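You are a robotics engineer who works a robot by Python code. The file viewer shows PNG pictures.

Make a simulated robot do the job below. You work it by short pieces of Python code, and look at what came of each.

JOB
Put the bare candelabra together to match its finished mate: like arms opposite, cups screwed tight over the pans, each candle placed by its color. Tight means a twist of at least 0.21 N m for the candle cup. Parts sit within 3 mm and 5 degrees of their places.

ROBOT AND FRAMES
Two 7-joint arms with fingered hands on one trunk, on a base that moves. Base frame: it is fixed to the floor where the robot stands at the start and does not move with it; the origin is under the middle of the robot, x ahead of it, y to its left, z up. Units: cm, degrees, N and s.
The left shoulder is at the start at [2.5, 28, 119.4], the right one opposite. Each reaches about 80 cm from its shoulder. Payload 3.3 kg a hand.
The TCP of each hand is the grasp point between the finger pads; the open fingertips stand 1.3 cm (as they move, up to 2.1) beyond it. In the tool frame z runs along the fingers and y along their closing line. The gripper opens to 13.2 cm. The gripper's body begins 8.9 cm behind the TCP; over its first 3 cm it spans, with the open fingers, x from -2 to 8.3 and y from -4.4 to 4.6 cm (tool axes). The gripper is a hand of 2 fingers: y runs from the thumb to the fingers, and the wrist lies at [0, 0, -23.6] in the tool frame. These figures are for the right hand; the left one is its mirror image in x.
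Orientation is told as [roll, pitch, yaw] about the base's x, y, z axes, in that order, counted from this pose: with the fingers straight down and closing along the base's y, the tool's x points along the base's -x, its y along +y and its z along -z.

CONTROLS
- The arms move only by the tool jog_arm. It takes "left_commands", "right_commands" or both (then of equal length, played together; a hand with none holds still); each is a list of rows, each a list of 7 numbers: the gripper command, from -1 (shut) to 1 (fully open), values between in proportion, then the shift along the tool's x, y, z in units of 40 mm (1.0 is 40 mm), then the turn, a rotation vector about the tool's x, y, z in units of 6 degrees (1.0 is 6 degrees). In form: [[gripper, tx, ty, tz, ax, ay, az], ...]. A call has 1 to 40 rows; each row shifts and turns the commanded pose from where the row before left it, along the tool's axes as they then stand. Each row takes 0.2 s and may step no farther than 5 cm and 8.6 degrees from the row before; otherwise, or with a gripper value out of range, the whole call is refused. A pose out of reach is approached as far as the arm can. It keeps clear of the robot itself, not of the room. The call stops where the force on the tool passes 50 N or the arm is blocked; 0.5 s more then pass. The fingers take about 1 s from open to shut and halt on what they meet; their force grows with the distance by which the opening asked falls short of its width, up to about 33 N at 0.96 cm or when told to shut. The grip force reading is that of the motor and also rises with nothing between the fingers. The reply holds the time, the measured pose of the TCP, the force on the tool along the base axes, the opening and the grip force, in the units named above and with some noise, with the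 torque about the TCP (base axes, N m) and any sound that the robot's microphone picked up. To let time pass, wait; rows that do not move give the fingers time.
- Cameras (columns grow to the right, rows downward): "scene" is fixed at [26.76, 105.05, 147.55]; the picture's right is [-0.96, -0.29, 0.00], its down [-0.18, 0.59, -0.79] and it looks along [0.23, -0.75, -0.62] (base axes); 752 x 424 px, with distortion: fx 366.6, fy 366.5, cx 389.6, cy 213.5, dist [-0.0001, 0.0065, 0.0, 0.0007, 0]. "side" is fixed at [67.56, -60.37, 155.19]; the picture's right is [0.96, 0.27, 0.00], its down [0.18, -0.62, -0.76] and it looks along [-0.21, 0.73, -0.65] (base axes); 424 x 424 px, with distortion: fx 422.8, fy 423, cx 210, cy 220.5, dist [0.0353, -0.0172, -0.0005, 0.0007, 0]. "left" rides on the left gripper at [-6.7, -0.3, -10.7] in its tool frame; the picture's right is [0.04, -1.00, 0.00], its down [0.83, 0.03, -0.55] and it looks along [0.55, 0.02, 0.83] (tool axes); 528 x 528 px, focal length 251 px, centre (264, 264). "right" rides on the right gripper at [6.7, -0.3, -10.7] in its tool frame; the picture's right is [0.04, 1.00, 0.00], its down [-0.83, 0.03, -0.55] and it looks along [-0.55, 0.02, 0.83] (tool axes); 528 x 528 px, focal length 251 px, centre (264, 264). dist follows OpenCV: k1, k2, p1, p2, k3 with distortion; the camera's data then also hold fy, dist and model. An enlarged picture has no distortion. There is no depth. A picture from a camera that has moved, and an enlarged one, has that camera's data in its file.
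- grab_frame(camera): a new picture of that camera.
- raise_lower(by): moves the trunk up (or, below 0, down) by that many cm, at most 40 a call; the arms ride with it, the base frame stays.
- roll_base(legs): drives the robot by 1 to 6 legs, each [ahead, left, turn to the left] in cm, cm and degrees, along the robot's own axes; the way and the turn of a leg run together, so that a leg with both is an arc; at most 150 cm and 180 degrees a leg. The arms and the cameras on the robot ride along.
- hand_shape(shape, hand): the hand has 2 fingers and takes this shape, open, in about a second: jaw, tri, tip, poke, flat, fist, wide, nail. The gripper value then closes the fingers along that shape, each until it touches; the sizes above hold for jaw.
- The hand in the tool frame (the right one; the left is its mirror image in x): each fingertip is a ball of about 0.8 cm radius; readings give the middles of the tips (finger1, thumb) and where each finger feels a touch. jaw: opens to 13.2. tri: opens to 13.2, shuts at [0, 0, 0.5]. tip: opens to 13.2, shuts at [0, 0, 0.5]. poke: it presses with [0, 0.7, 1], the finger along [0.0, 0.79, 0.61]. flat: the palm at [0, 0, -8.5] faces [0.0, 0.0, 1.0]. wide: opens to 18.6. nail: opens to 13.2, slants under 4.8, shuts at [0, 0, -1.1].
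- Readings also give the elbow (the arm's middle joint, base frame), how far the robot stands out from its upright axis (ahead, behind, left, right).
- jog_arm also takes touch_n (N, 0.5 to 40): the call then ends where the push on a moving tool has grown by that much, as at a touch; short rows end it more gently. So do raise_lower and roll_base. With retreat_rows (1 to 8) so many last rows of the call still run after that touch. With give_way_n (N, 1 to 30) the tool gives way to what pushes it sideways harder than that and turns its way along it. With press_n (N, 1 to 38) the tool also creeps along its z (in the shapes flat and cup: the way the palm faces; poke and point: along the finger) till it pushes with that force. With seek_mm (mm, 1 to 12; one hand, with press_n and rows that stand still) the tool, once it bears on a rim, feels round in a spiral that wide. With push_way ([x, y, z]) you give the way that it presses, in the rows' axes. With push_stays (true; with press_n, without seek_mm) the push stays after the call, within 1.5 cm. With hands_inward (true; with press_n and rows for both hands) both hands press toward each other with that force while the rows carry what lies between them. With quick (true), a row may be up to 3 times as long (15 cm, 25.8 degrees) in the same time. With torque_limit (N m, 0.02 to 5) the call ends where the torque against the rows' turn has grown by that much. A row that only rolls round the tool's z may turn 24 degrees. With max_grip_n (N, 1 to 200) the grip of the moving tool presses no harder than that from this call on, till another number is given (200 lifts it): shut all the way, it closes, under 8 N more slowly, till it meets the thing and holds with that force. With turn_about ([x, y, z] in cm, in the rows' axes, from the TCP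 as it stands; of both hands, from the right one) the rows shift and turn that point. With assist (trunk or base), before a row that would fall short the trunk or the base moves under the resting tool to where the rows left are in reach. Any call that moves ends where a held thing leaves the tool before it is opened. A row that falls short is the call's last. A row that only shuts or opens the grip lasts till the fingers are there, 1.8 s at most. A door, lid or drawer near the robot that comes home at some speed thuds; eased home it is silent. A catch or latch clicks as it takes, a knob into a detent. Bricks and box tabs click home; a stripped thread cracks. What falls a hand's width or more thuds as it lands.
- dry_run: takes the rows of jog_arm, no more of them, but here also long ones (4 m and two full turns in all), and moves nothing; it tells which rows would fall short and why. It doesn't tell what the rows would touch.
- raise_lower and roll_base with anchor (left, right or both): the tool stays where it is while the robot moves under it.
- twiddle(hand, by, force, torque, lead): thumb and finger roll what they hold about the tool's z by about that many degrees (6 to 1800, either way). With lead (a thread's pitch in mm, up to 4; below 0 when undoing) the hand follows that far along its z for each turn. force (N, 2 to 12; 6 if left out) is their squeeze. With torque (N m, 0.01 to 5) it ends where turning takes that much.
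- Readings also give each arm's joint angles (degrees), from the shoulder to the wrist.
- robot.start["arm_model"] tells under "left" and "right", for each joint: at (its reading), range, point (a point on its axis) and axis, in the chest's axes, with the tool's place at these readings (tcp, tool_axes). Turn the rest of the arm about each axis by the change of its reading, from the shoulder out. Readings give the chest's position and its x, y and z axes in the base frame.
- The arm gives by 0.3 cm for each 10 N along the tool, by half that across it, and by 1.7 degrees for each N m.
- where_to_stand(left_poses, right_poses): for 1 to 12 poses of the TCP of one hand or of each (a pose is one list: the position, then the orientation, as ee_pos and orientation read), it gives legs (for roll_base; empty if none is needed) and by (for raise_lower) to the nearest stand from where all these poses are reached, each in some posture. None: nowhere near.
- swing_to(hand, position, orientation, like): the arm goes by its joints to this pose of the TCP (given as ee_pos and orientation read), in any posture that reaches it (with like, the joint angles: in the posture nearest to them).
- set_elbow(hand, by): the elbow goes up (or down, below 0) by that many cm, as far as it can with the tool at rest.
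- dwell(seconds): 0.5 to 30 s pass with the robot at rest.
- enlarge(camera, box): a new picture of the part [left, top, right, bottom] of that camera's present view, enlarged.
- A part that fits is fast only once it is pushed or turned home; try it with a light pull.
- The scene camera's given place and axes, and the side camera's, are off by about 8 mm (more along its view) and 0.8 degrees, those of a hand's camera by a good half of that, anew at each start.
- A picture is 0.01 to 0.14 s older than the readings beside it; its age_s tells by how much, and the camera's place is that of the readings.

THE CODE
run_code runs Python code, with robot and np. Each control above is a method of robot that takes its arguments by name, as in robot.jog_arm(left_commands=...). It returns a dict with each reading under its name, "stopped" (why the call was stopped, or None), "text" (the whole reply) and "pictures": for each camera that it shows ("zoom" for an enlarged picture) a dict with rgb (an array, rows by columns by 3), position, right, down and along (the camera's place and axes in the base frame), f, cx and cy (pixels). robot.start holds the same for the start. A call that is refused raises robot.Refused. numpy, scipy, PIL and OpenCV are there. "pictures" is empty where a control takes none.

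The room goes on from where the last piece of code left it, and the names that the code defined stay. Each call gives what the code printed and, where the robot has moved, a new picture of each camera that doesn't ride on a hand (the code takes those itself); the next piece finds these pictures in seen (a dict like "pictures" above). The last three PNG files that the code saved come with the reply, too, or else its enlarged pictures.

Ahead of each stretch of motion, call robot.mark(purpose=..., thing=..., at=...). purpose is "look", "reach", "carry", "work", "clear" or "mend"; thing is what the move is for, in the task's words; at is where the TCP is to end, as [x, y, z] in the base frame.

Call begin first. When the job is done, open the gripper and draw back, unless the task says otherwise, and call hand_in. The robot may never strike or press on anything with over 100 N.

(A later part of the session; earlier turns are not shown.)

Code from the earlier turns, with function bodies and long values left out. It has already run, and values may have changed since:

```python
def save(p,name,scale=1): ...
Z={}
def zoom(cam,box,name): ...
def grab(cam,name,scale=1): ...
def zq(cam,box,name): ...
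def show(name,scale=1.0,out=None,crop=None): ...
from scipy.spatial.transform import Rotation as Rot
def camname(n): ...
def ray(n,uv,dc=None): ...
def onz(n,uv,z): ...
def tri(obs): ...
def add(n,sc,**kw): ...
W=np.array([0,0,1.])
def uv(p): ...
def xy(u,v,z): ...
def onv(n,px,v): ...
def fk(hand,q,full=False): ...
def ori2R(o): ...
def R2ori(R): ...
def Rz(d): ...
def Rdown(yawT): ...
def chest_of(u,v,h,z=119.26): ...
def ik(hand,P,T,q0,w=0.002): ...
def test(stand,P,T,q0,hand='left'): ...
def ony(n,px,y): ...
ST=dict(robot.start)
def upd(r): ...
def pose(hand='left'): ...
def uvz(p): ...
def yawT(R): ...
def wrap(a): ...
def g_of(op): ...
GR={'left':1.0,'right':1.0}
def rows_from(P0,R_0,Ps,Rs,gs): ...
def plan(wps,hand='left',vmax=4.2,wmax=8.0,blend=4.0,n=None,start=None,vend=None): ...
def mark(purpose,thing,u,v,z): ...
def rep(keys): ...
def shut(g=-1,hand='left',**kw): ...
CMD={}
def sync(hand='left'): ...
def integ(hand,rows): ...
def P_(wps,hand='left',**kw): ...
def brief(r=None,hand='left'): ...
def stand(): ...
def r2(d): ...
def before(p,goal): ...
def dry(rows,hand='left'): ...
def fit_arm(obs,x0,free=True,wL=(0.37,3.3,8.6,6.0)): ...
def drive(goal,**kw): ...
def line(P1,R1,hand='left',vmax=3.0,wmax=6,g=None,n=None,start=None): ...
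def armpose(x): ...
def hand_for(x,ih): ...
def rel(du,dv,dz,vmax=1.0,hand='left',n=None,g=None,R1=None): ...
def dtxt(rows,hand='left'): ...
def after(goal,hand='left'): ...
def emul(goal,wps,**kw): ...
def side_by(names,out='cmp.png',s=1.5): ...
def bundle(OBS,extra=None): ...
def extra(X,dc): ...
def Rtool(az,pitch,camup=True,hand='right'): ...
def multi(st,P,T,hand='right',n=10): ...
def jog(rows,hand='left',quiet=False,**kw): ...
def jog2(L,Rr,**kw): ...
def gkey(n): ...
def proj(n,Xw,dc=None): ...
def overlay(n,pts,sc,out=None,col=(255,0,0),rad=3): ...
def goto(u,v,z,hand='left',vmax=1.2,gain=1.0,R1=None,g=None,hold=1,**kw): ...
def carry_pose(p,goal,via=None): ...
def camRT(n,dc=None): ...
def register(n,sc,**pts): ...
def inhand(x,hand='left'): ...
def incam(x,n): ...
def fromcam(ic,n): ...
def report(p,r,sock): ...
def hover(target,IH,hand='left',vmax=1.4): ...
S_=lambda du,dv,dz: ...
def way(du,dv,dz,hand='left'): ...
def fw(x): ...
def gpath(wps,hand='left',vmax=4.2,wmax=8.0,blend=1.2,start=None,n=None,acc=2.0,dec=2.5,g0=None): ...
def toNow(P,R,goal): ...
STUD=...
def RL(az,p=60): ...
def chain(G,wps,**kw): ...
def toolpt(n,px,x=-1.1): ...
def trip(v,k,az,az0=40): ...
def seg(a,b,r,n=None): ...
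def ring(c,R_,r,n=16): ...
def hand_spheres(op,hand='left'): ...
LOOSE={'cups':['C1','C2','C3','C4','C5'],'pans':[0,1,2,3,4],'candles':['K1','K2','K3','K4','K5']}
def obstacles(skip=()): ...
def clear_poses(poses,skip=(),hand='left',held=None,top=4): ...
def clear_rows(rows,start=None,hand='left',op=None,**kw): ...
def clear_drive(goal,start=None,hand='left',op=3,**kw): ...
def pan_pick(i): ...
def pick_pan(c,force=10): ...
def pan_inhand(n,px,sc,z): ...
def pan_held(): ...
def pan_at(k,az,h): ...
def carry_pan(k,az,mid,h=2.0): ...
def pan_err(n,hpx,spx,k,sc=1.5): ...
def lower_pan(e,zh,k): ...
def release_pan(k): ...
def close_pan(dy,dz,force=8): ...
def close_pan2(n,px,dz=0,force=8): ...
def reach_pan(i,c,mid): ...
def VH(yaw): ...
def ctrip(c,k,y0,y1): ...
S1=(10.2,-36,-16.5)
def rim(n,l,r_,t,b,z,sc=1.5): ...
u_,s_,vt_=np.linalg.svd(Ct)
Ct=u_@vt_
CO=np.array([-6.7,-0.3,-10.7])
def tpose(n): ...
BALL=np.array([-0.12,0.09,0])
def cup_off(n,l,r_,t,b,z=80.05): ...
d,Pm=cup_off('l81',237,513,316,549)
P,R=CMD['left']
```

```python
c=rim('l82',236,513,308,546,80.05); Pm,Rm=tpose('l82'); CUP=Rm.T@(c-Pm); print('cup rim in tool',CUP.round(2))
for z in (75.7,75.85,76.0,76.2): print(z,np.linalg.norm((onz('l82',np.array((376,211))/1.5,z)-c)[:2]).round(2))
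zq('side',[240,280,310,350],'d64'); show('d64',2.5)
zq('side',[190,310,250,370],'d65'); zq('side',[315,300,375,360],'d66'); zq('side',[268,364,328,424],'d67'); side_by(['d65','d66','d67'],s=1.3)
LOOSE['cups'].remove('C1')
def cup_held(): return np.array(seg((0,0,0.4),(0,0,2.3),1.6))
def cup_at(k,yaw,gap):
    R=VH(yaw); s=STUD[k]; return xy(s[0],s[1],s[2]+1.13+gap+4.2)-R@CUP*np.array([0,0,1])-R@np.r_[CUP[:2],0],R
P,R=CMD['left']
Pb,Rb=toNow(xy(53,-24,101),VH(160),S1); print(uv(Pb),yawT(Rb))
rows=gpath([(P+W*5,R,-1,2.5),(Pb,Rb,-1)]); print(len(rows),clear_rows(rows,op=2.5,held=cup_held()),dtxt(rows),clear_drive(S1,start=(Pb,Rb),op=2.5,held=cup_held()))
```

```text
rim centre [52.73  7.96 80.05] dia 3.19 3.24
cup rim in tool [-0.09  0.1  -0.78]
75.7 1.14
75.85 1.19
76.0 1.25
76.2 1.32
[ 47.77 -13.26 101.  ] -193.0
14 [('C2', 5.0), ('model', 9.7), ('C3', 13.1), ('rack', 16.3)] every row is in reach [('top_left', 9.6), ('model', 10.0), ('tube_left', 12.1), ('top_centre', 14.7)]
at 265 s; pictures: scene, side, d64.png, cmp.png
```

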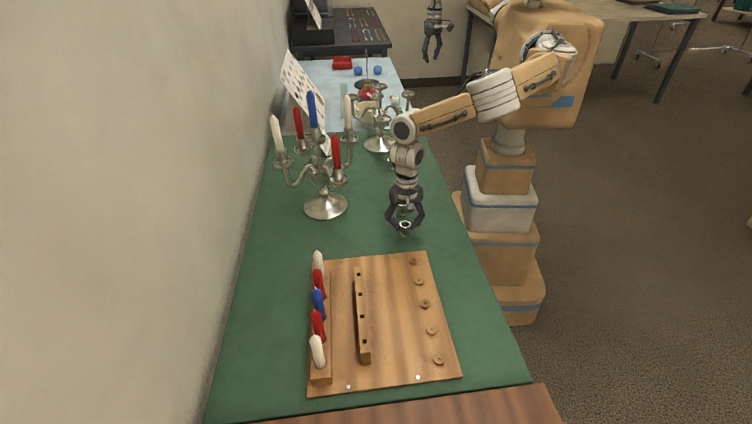

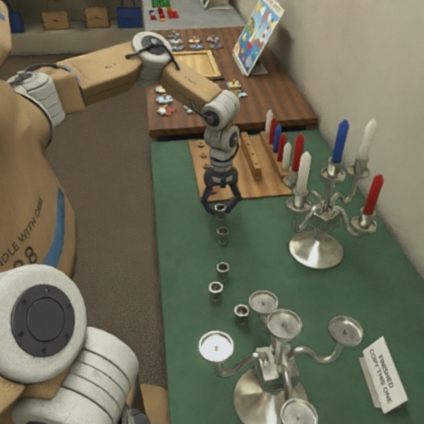

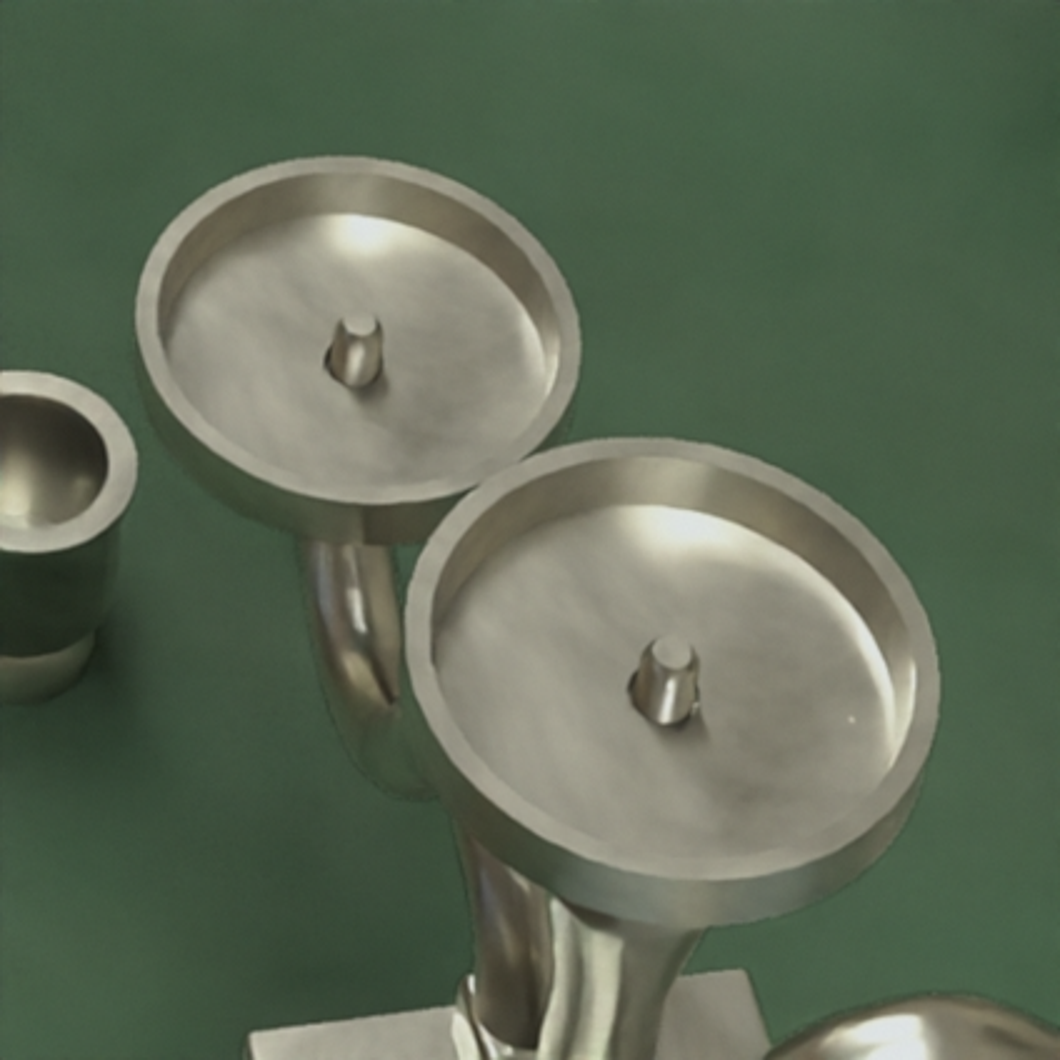

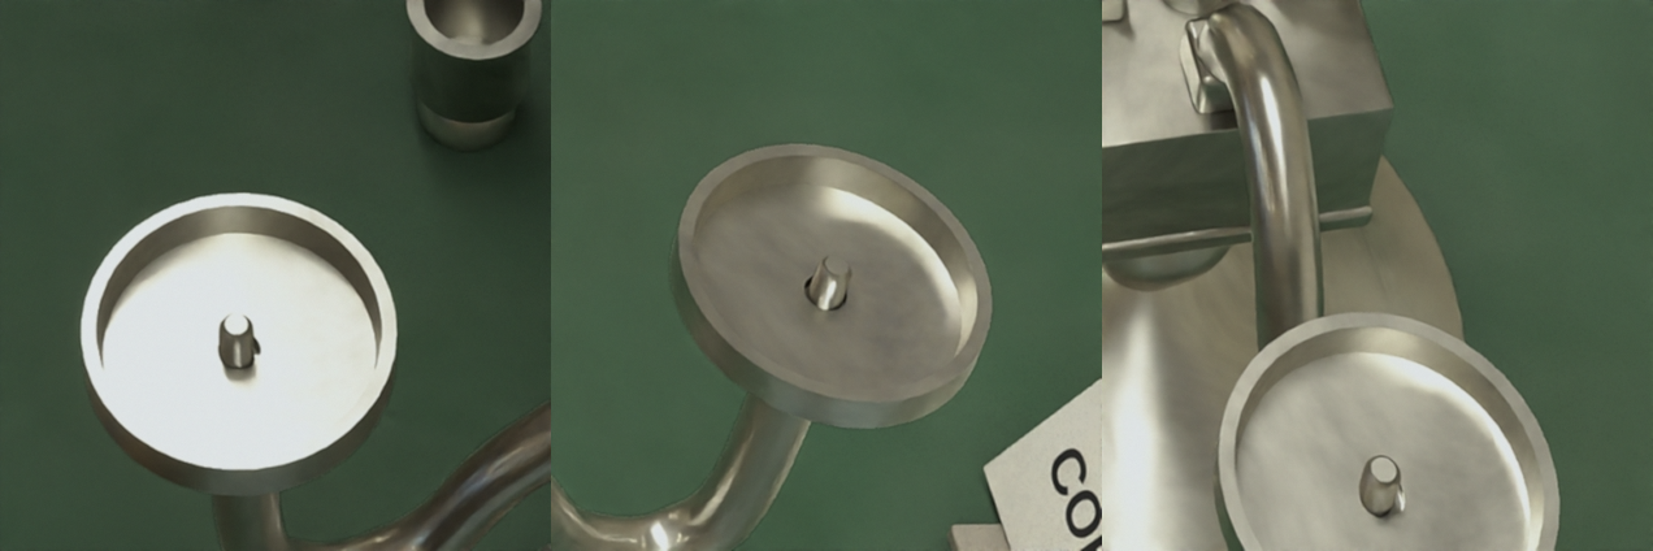

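```python
HC=4.25
def cup_at(k,yaw,gap):
    R=VH(yaw); s=STUD[k]; return xy(s[0],s[1],s[2]+1.13+gap+HC)-R@CUP,R
Pt,Rt=cup_at('left',180,0.7)
mark('carry','cup 1',*uvz(Pt-W*0.9))
r=jog(rows)
if not r['stopped']:
    drive(S1)
    Pa=Pt+xy(0,-0.2,0)
    rows=gpath([(Pa+W*2.5,Rt,-1,3.5),(Pa,Rt,-1,1.8)]); print(len(rows),clear_rows(rows,op=2.5,held=cup_held(),skip=('top_left',)))
    if dry(rows):
        jog(rows+[[-1,0,0,0,0,0,0]])
        zq('left',[170,150,370,350],'l83'); show('l83',1.5)
        zq('scene',[365,100,405,123],'s64'); show('s64',2)
        zq('side',[240,275,300,335],'d68'); show('d68',2)
```

```text
t=268.6 stop=None uvz=[ 47.46 -13.14 101.12] cmd=[ 47.77 -13.26 101.  ] yaw=167.3 tilt=[ 0.1 -0.4] F=[-0.5  0.3 -0.5] Tq=[ 0.   -0.04 -0.01] op=2.46 gf=15.9 q=[ 132.   30. -119.  111.  -71.   29.   74.] elb=[ 37.   5. 135.] base=[  6.75 -30.39  -9.5 ]
   | left_touch: [[-0.02, 1.48, 0.43], [-0.04, -1.42, 0.39]]
t=270.2 stop=None uvz=[ 52.95 -23.8  101.17] cmd=[ 53.24 -23.95 101.05] yaw=160.4 tilt=[ 0.1 -0.3] F=[0.2 0.4 0.4] Tq=[-0.   -0.01  0.  ] op=2.46 gf=15.7 q=[ 132.   30. -119.  111.  -71.   29.   74.] elb=[ 45.  -4. 135.] base=[ 10.42 -36.83 -16.3 ]
   | left_touch: [[0.02, 1.51, 0.48], [-0.02, -1.4, 0.45]]
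8 [('top_centre', 1.8), ('tube_left', 1.8), ('stem', 3.8), ('tube_back', 7.8)]
t=272.7 stop=None uvz=[ 53.32 -35.61  96.84] cmd=[ 53.59 -35.78  96.83] yaw=179.9 tilt=[ 0.1 -0.5] F=[-0.2  0.2 -1.2] Tq=[ 0.01 -0.    0.  ] op=2.43 gf=16.0 q=[ 120.    9. -115.   92.  -68.   27.   98.] elb=[ 46. -15. 132.] base=[ 10.41 -36.81 -16.3 ]
   | left_touch: [[0.01, 1.49, 0.52], [0.03, -1.38, 0.5]]
at 273 s; pictures: scene, side, l83.png, s64.png, d68.png
```

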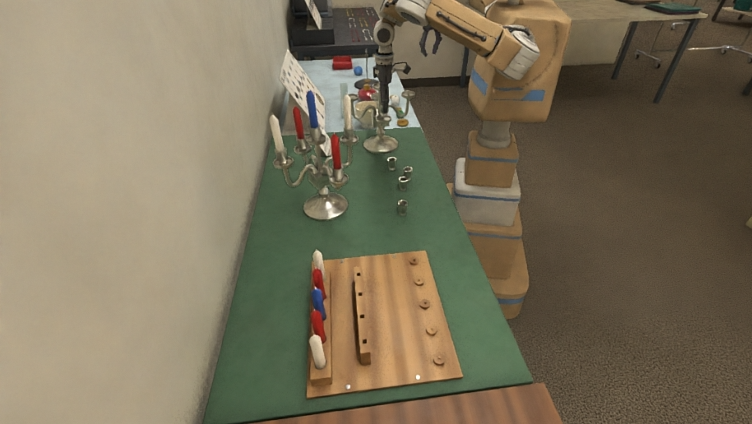

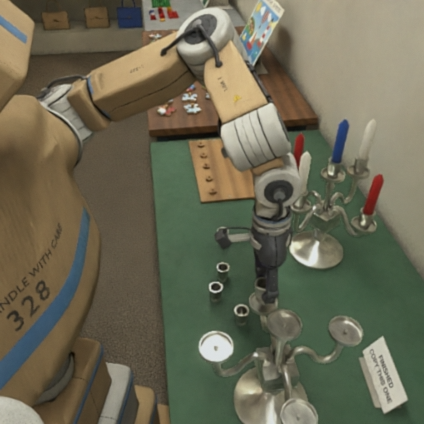

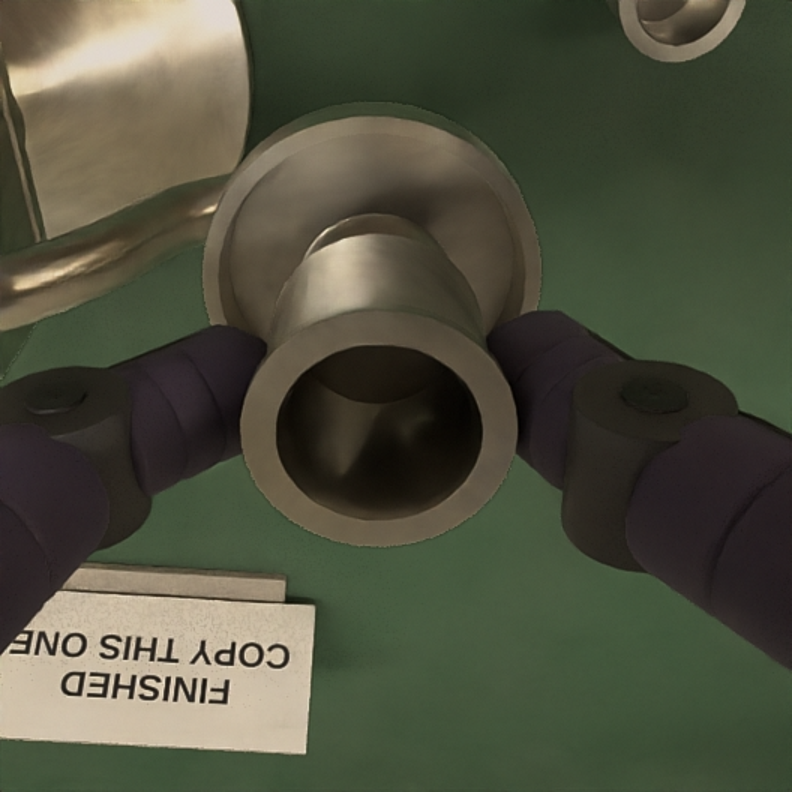

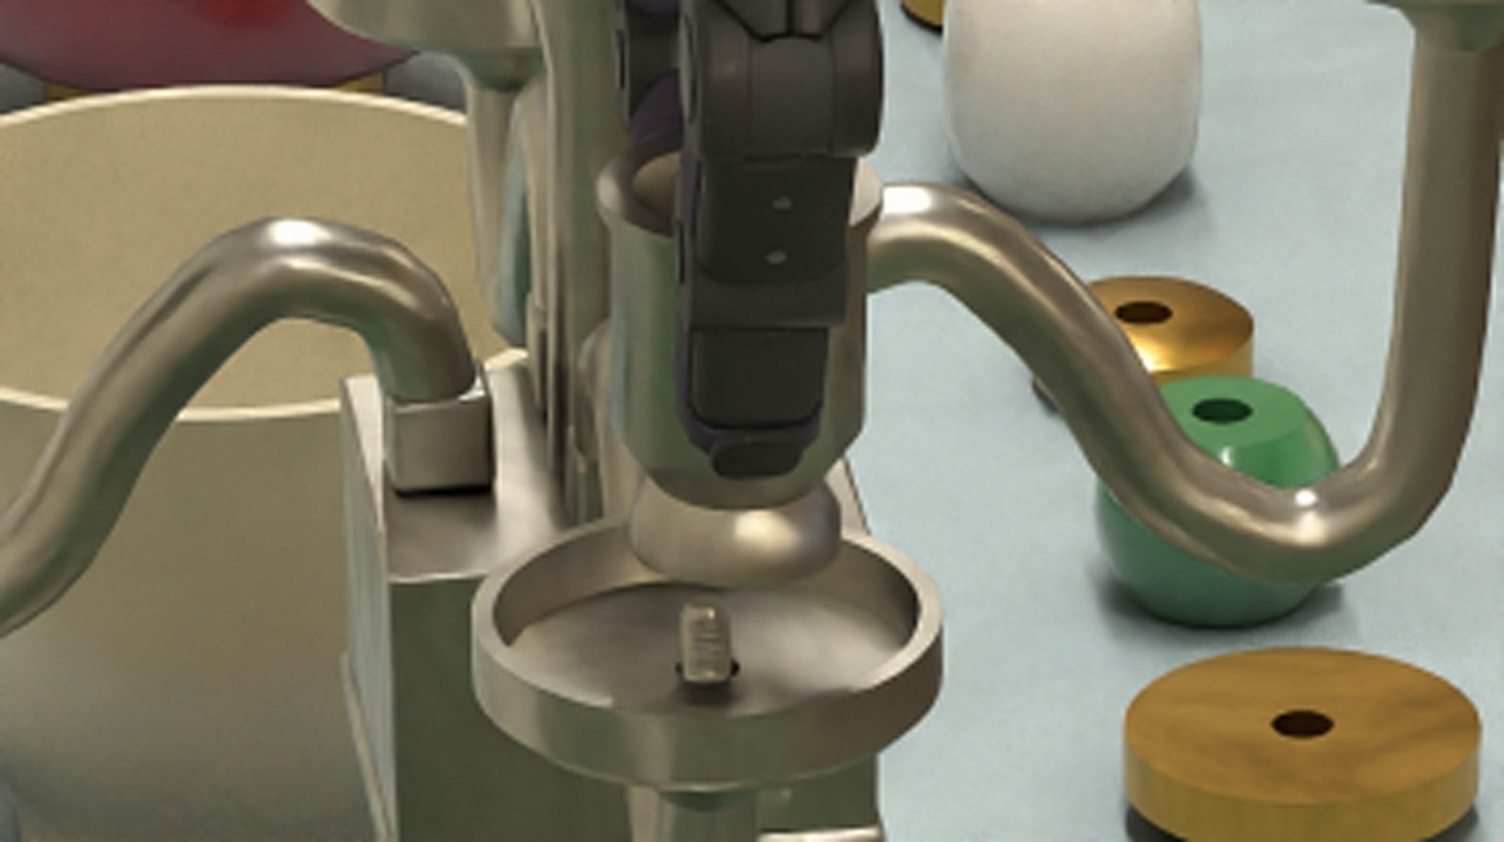

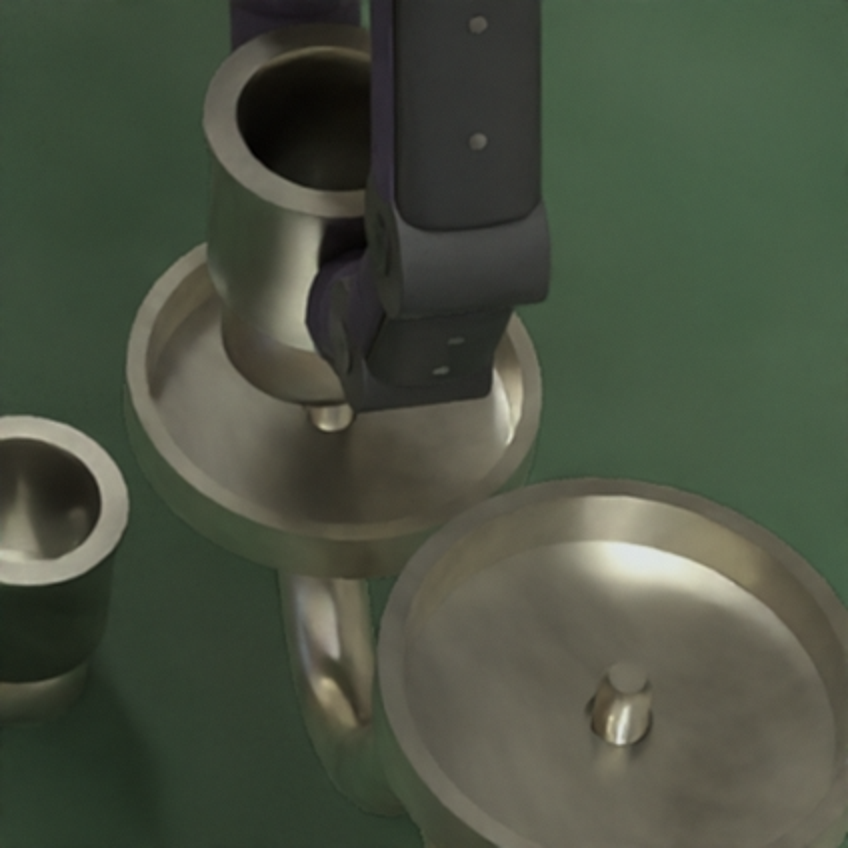

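```python
def cup_vs_pan(n,k,cup,pan,sc=1.5):
    """cup: l,r,t,b of its rim; pan: (l,y),(r,y),(x,top)"""
    Pm,Rm=tpose(n); zr=(Pm+Rm@CUP)[2]; c=rim(n,*cup,zr); foot=c+Rm[:,2]*HC
    zp=STUD[k][2]+0.85; pl,pr,pt=[onz(n,np.array(q)/sc,zp) for q in pan]
    y=Rm[:,1]; x=Rm[:,0]; dia=(pl-pr)@y
    pc=x*(pt@x+2.7)+y*((pl+pr)/2@y); e=x*((pc-foot)@x)+y*((pc-foot)@y)
    print('cup in tool',(Rm.T@(c-Pm)).round(2),'pan dia',round(dia,2),'pan centre',uv(pc+Rm[:,2]*(pt@Rm[:,2])),'foot',uv(foot),'pan-foot',uv(e),'gap',round(foot[2]-STUD[k][2]-1.13,2)); return uvz(e)
e=cup_vs_pan('l83','left',(241,519,309,547),[(203,268),(542,262),(370,116)])
print('side: pan rim vs stud',uv(onz('d64',np.array((358.5,329))/2.5,92.38)),uv(onz('d64',np.array((361,325))/2.5,92.66)))
print('side foot edge',uv(onz('d68',np.array((312,405))/2,93.4)),uv(onz('d68',np.array((221,322))/2,93.4)),'stud base near',uv(onz('d68',np.array((331,432))/2,91.73)))
```

```text
rim centre [ 53.29 -35.57  97.54] dia 3.2 3.27
cup in tool [-0.07  0.04 -0.78] pan dia 5.41 pan centre [ 53.74 -35.68  92.4 ] foot [ 53.33 -35.57  93.29] pan-foot [ 0.4 -0.1  0. ] gap 0.63
side: pan rim vs stud [ 53.53 -35.54  92.38] [ 53.5  -35.7   92.66]
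side foot edge [ 52.86 -36.72  93.4 ] [ 52.   -35.23  93.4 ] stud base near [ 53.44 -35.92  91.73]
at 273 s; pictures: none, as the robot has not moved
```

```python
jog(rel(0.34,-0.07,-0.4,n=2)+[[-1,0,0,0,0,0,0]])
zq('left',[170,150,370,350],'l84'); show('l84',1.5)
zq('scene',[365,100,405,123],'s65'); show('s65',2)
```

```text
t=273.6 stop=None uvz=[ 53.71 -35.63  96.29] cmd=[ 53.93 -35.85  96.43] yaw=-180.0 tilt=[ 0.1 -0.4] F=[ 0.7  0.6 -0.4] Tq=[-0.01  0.    0.01] op=2.43 gf=16.2 q=[ 119.    8. -116.   90.  -68.   26.   98.] elb=[ 47. -16. 132.] base=[ 10.41 -36.81 -16.3 ]
   | left_touch: [[0.07, 1.44, 0.56], [-0.08, -1.36, 0.44]]
at 274 s; pictures: scene, side, l84.png, s65.png
```

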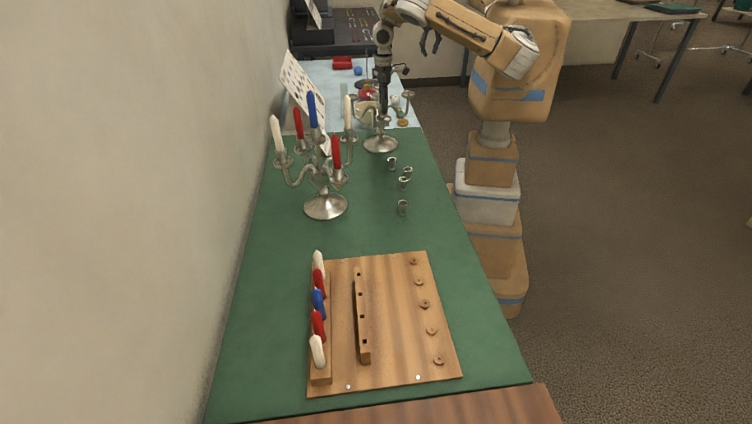

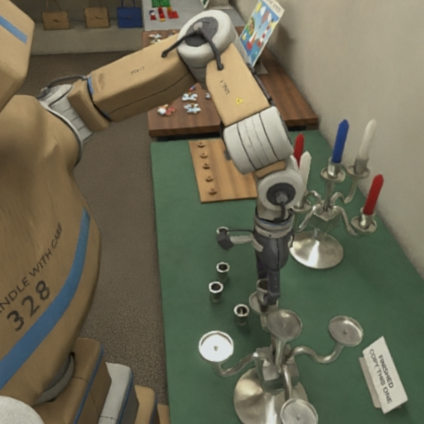

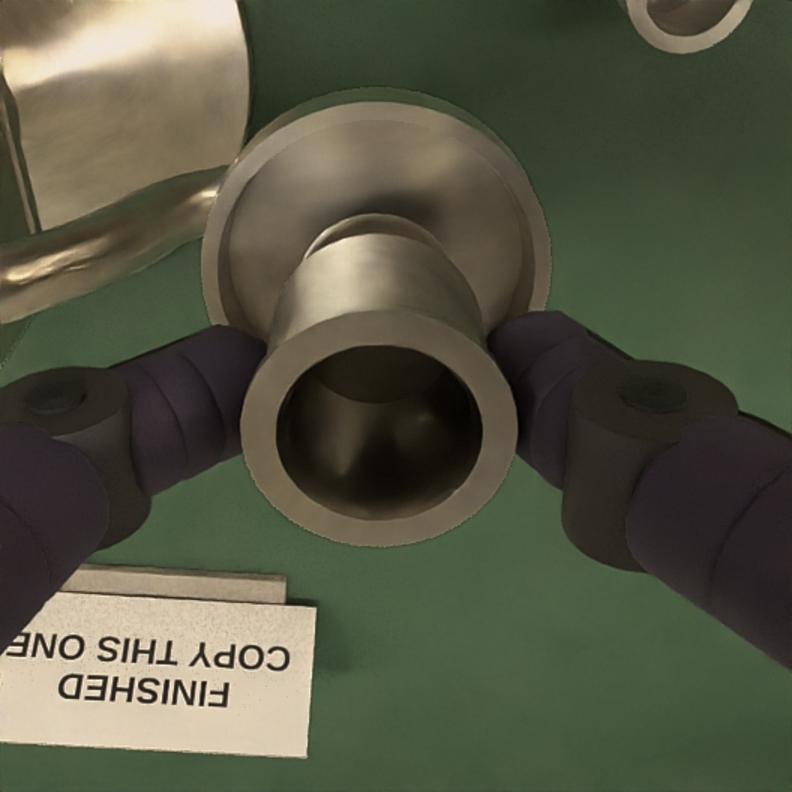

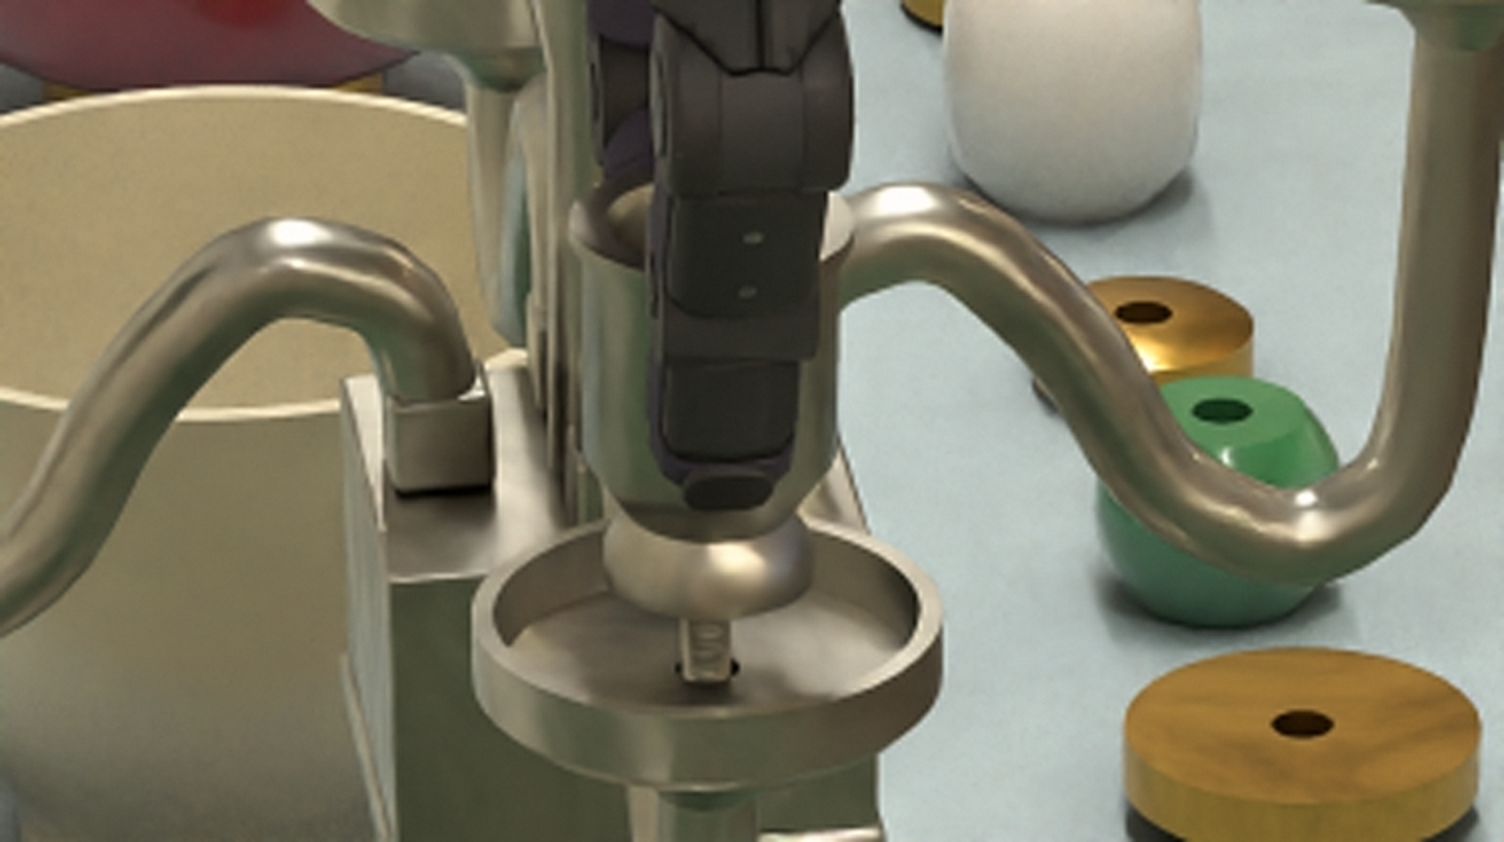

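```python
mark('work','cup 1 onto the left stud',53.7,-35.63,95.1)
P,R=CMD['left']; z0=tpose('l84')[0][2]
Ps=[P+xy(0.02,-0.01,-h) for h in (0.15,0.3,0.42,0.54,0.66,0.78,0.9,1.02,1.14)]
r=jog(rows_from(P,R,Ps,[R]*len(Ps),[-1]*len(Ps)),touch_n=2.0)
zq('left',[170,150,370,350],'l85'); show('l85',1.5); print('sank',z0-tpose('l85')[0][2])
zq('scene',[365,100,405,123],'s66'); show('s66',2)
```

```text
t=276.0 stop=stopped in row 9 (left hand): the force on the tool changed by as much as was asked; the commanded pose now lies on the row's line, as far along as the tool got uvz=[ 53.76 -35.56  95.47] cmd=[ 53.95 -35.86  95.47] yaw=179.9 tilt=[ 0.1 -0.5] F=[0.8 0.3 0.4] Tq=[ 0.01 -0.04 -0.02] op=2.43 gf=16.5 q=[ 118.    8. -116.   90.  -68.   25.   98.] elb=[ 47. -16. 131.] base=[ 10.41 -36.81 -16.3 ]
   | left_touch: [[-0.01, 1.44, 0.37], [0.0, -1.48, 0.51]] | stopped in row 9 (left hand): the force on the tool changed by as much as was asked; the commanded pose now lies on the row's line, as far along as the tool got
sank 0.792481346108076
at 276 s; pictures: scene, side, l85.png, s66.png
```

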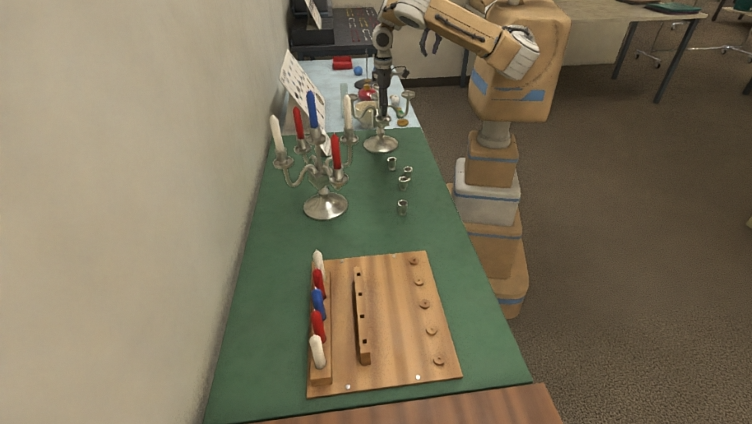

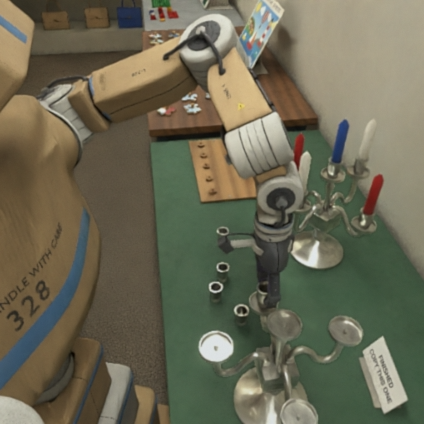

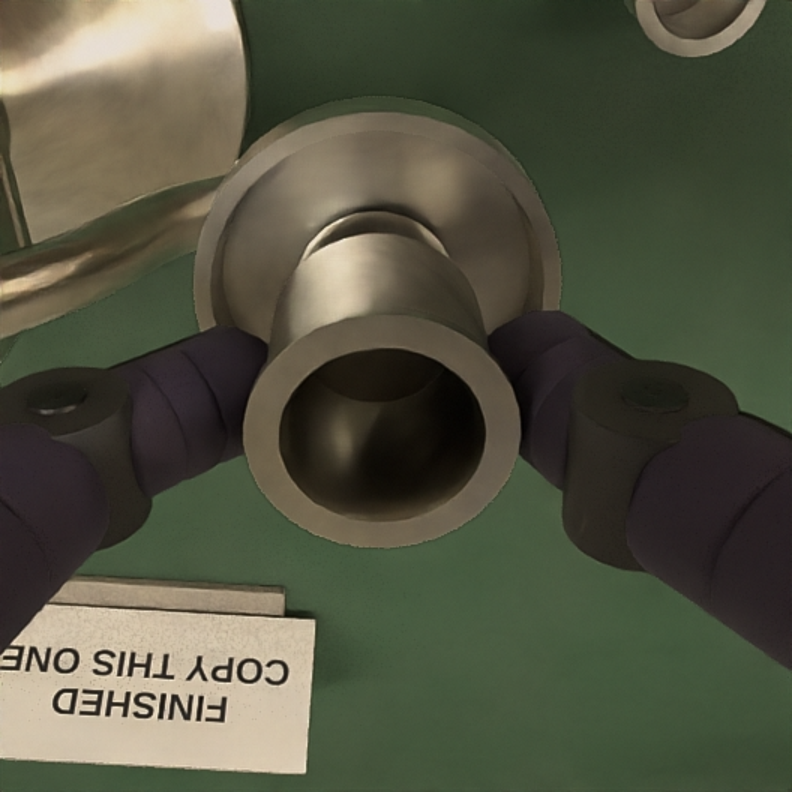

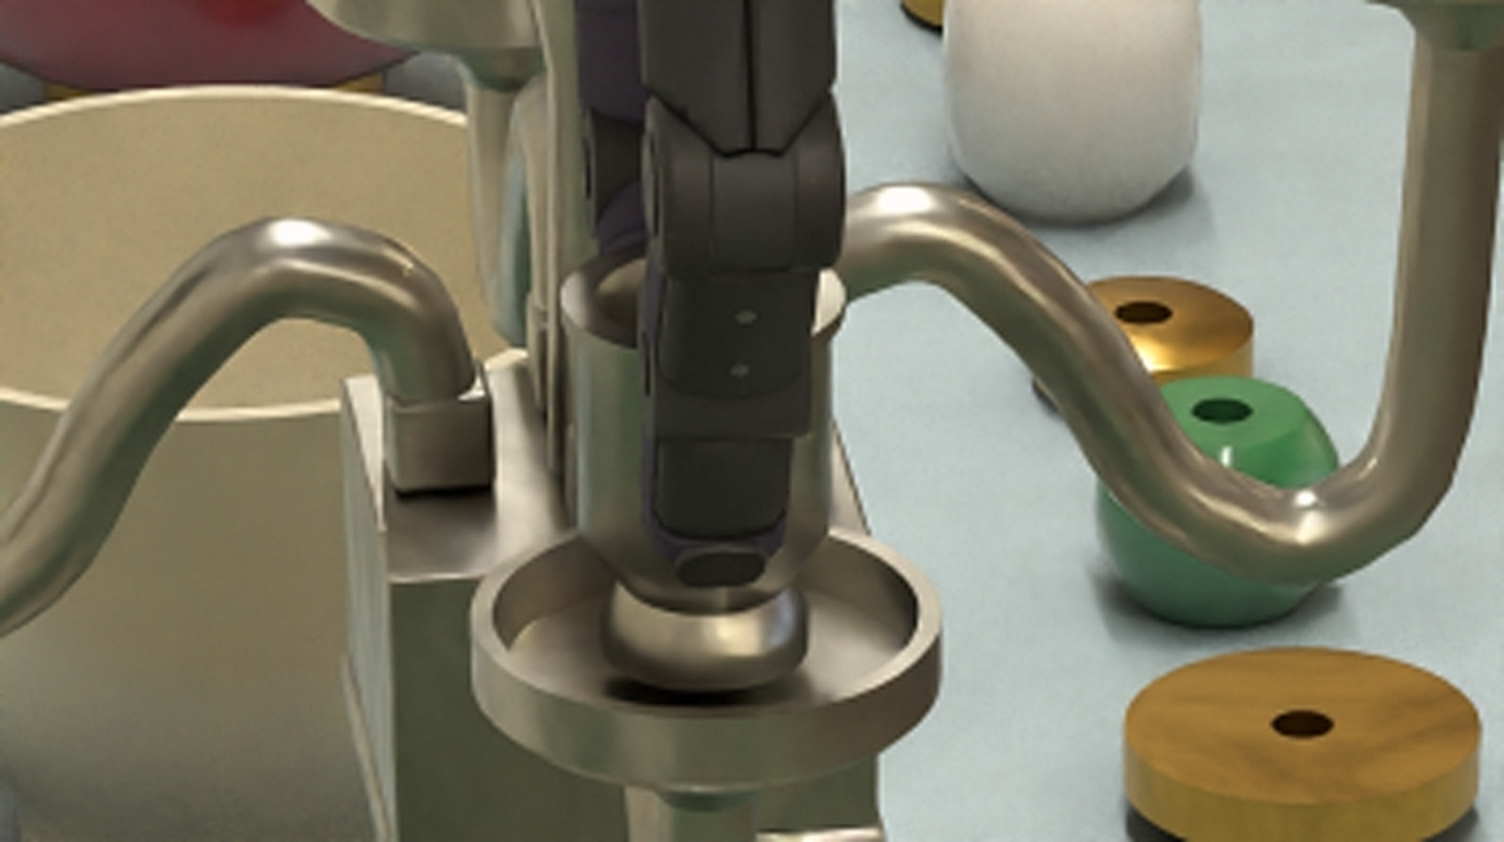

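```python
def turn_rows(deg,g,step):
    n=max(1,int(np.ceil(abs(deg)/step+ (1 if abs(deg)>3*step else 0)))); w=np.ones(n)
    if n>3: w[0]=w[-1]=0.5
    w=w/w.sum()*deg
    return [[g,0,0,0,0,0,float(a/6)] for a in w]
def zrows(rows,hand='left',quiet=False,**kw):
    """rows that only turn about / creep along the tool's z; keeps the sideways bookkeeping"""
    Pc,Rc=CMD[hand]; Pm0,Rm0=pose(hand); q0=ST[hand+'_joint angles'][6]
    r=upd(robot.jog_arm(**{hand+'_commands':rows},**kw)); GR[hand]=rows[-1][0]
    Pm,Rm=pose(hand); turned=q0-ST[hand+'_joint angles'][6]
    a=sum(x[6] for x in rows)*6 if not r['stopped'] else turned
    dz=(Pm-Pm0)@Rc[:,2] if ('press_n' in kw or r['stopped']) else sum(x[3] for x in rows)*4
    CMD[hand]=(Pc+Rc[:,2]*dz,Rc@Rot.from_rotvec([0,0,np.radians(a)]).as_matrix())
    if not quiet: print('turned',round(turned,1)); brief(r,hand)
    return r
mark('work','cup 1: screw it down',53.7,-35.63,95.1)
rows=turn_rows(255,-1,16); print(len(rows),dtxt(rows))
r=zrows(rows,press_n=3,torque_limit=0.12,max_grip_n=9)
zq('left',[170,150,370,350],'l86'); show('l86',1.5); print(uv(tpose('l86')[0]),uv(tpose('l85')[0]))
zq('scene',[365,100,405,123],'s67'); show('s67',2)
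```

```text
17 every row is in reach
turned 236.6
t=279.8 stop=None uvz=[ 53.68 -35.58  95.44] cmd=[ 53.95 -35.86  95.44] yaw=-75.1 tilt=[-0.  -0.2] F=[-0.2  1.   1.5] Tq=[-0.01  0.02  0.03] op=2.47 gf=9.2 q=[ 135.   -4. -148.   97.  -26.   37. -139.] elb=[ 41. -20. 138.] base=[ 10.41 -36.81 -16.3 ]
   | left_touch: [[-0.01, 1.4, 0.44], [0.0, -1.36, 0.51]]
[ 53.62 -35.62  95.32] [ 53.75 -35.76  95.36]
at 280 s; pictures: scene, side, l86.png, s67.png
```

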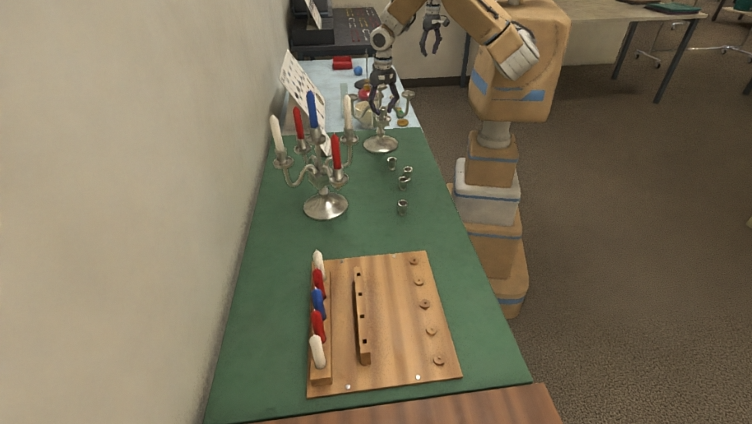

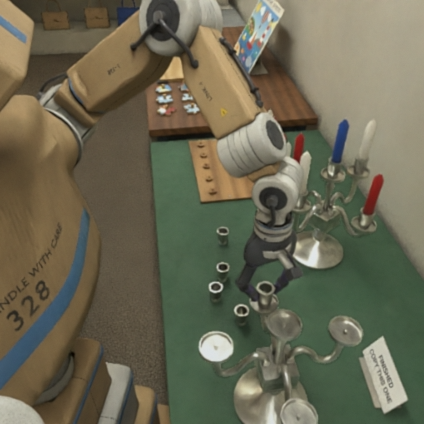

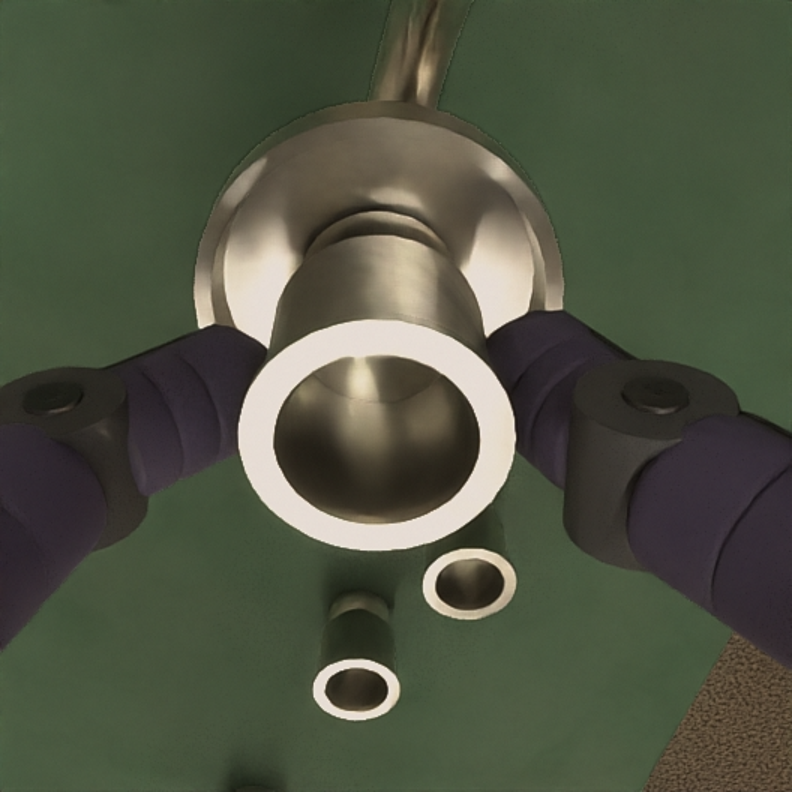

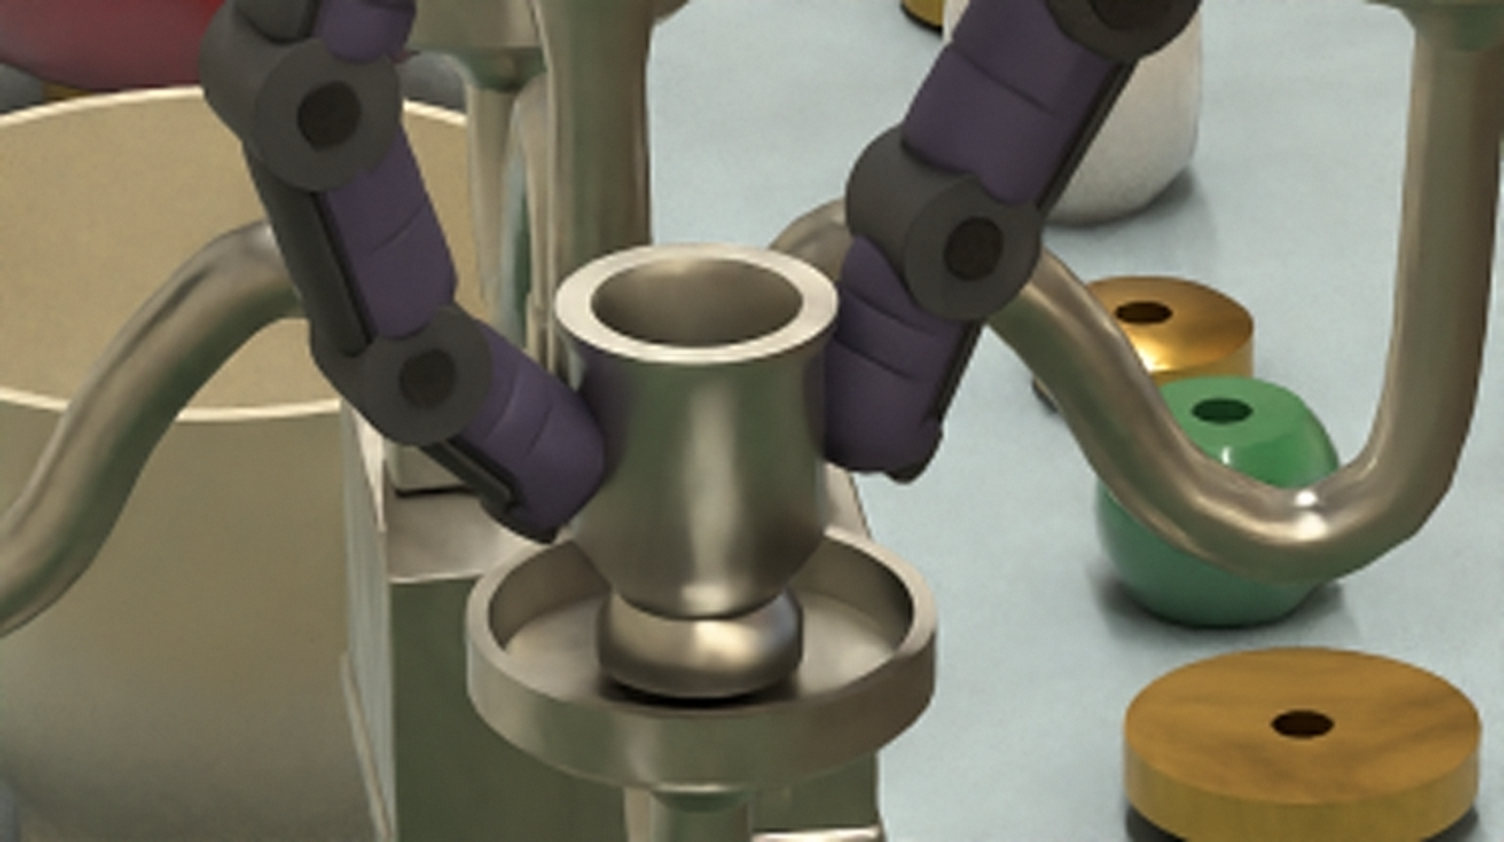

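```python
def regrip(deg,force=9,op=3.9):
    g=g_of(op)
    rows=[[g,0,0,0,0,0,0]]+turn_rows(-deg,g,23.5)+[[-1,0,0,0,0,0,0]]
    return zrows(rows,max_grip_n=force)
regrip(265)
rows=turn_rows(240,-1,20)
r=zrows(rows,press_n=2.5,torque_limit=0.12)
zq('left',[170,150,370,350],'l87'); show('l87',1.5); print(uv(tpose('l87')[0]))
zq('scene',[365,100,405,123],'s68'); show('s68',2)
```

```text
turned -245.9
t=284.9 stop=None uvz=[ 53.93 -35.62  95.24] cmd=[ 53.95 -35.86  95.44] yaw=-170.1 tilt=[ 0.2 -0.3] F=[ 0.3 -0.8  0.1] Tq=[-0.02 -0.04  0.  ] op=2.66 gf=9.1 q=[ 117.    8. -115.   90.  -69.   25.  107.] elb=[ 47. -16. 131.] base=[ 10.41 -36.81 -16.3 ]
   | left_touch: [[-0.06, 1.47, 0.47], [0.16, -1.54, 0.41]]
turned 221.9
t=288.0 stop=None uvz=[ 53.62 -35.64  95.05] cmd=[ 53.95 -35.86  95.25] yaw=-50.4 tilt=[ 0.1 -0.2] F=[ 0.2 -0.1  3.5] Tq=[-0.02  0.01  0.05] op=2.73 gf=9.5 q=[ 134.   -4. -147.   96.  -28.   36. -115.] elb=[ 42. -20. 137.] base=[ 10.41 -36.81 -16.3 ]
   | left_touch: [[-0.07, 1.51, 0.41], [0.11, -1.43, 0.48]]
[ 53.64 -35.51  95.08]
at 288 s; pictures: scene, side, l87.png, s68.png
```

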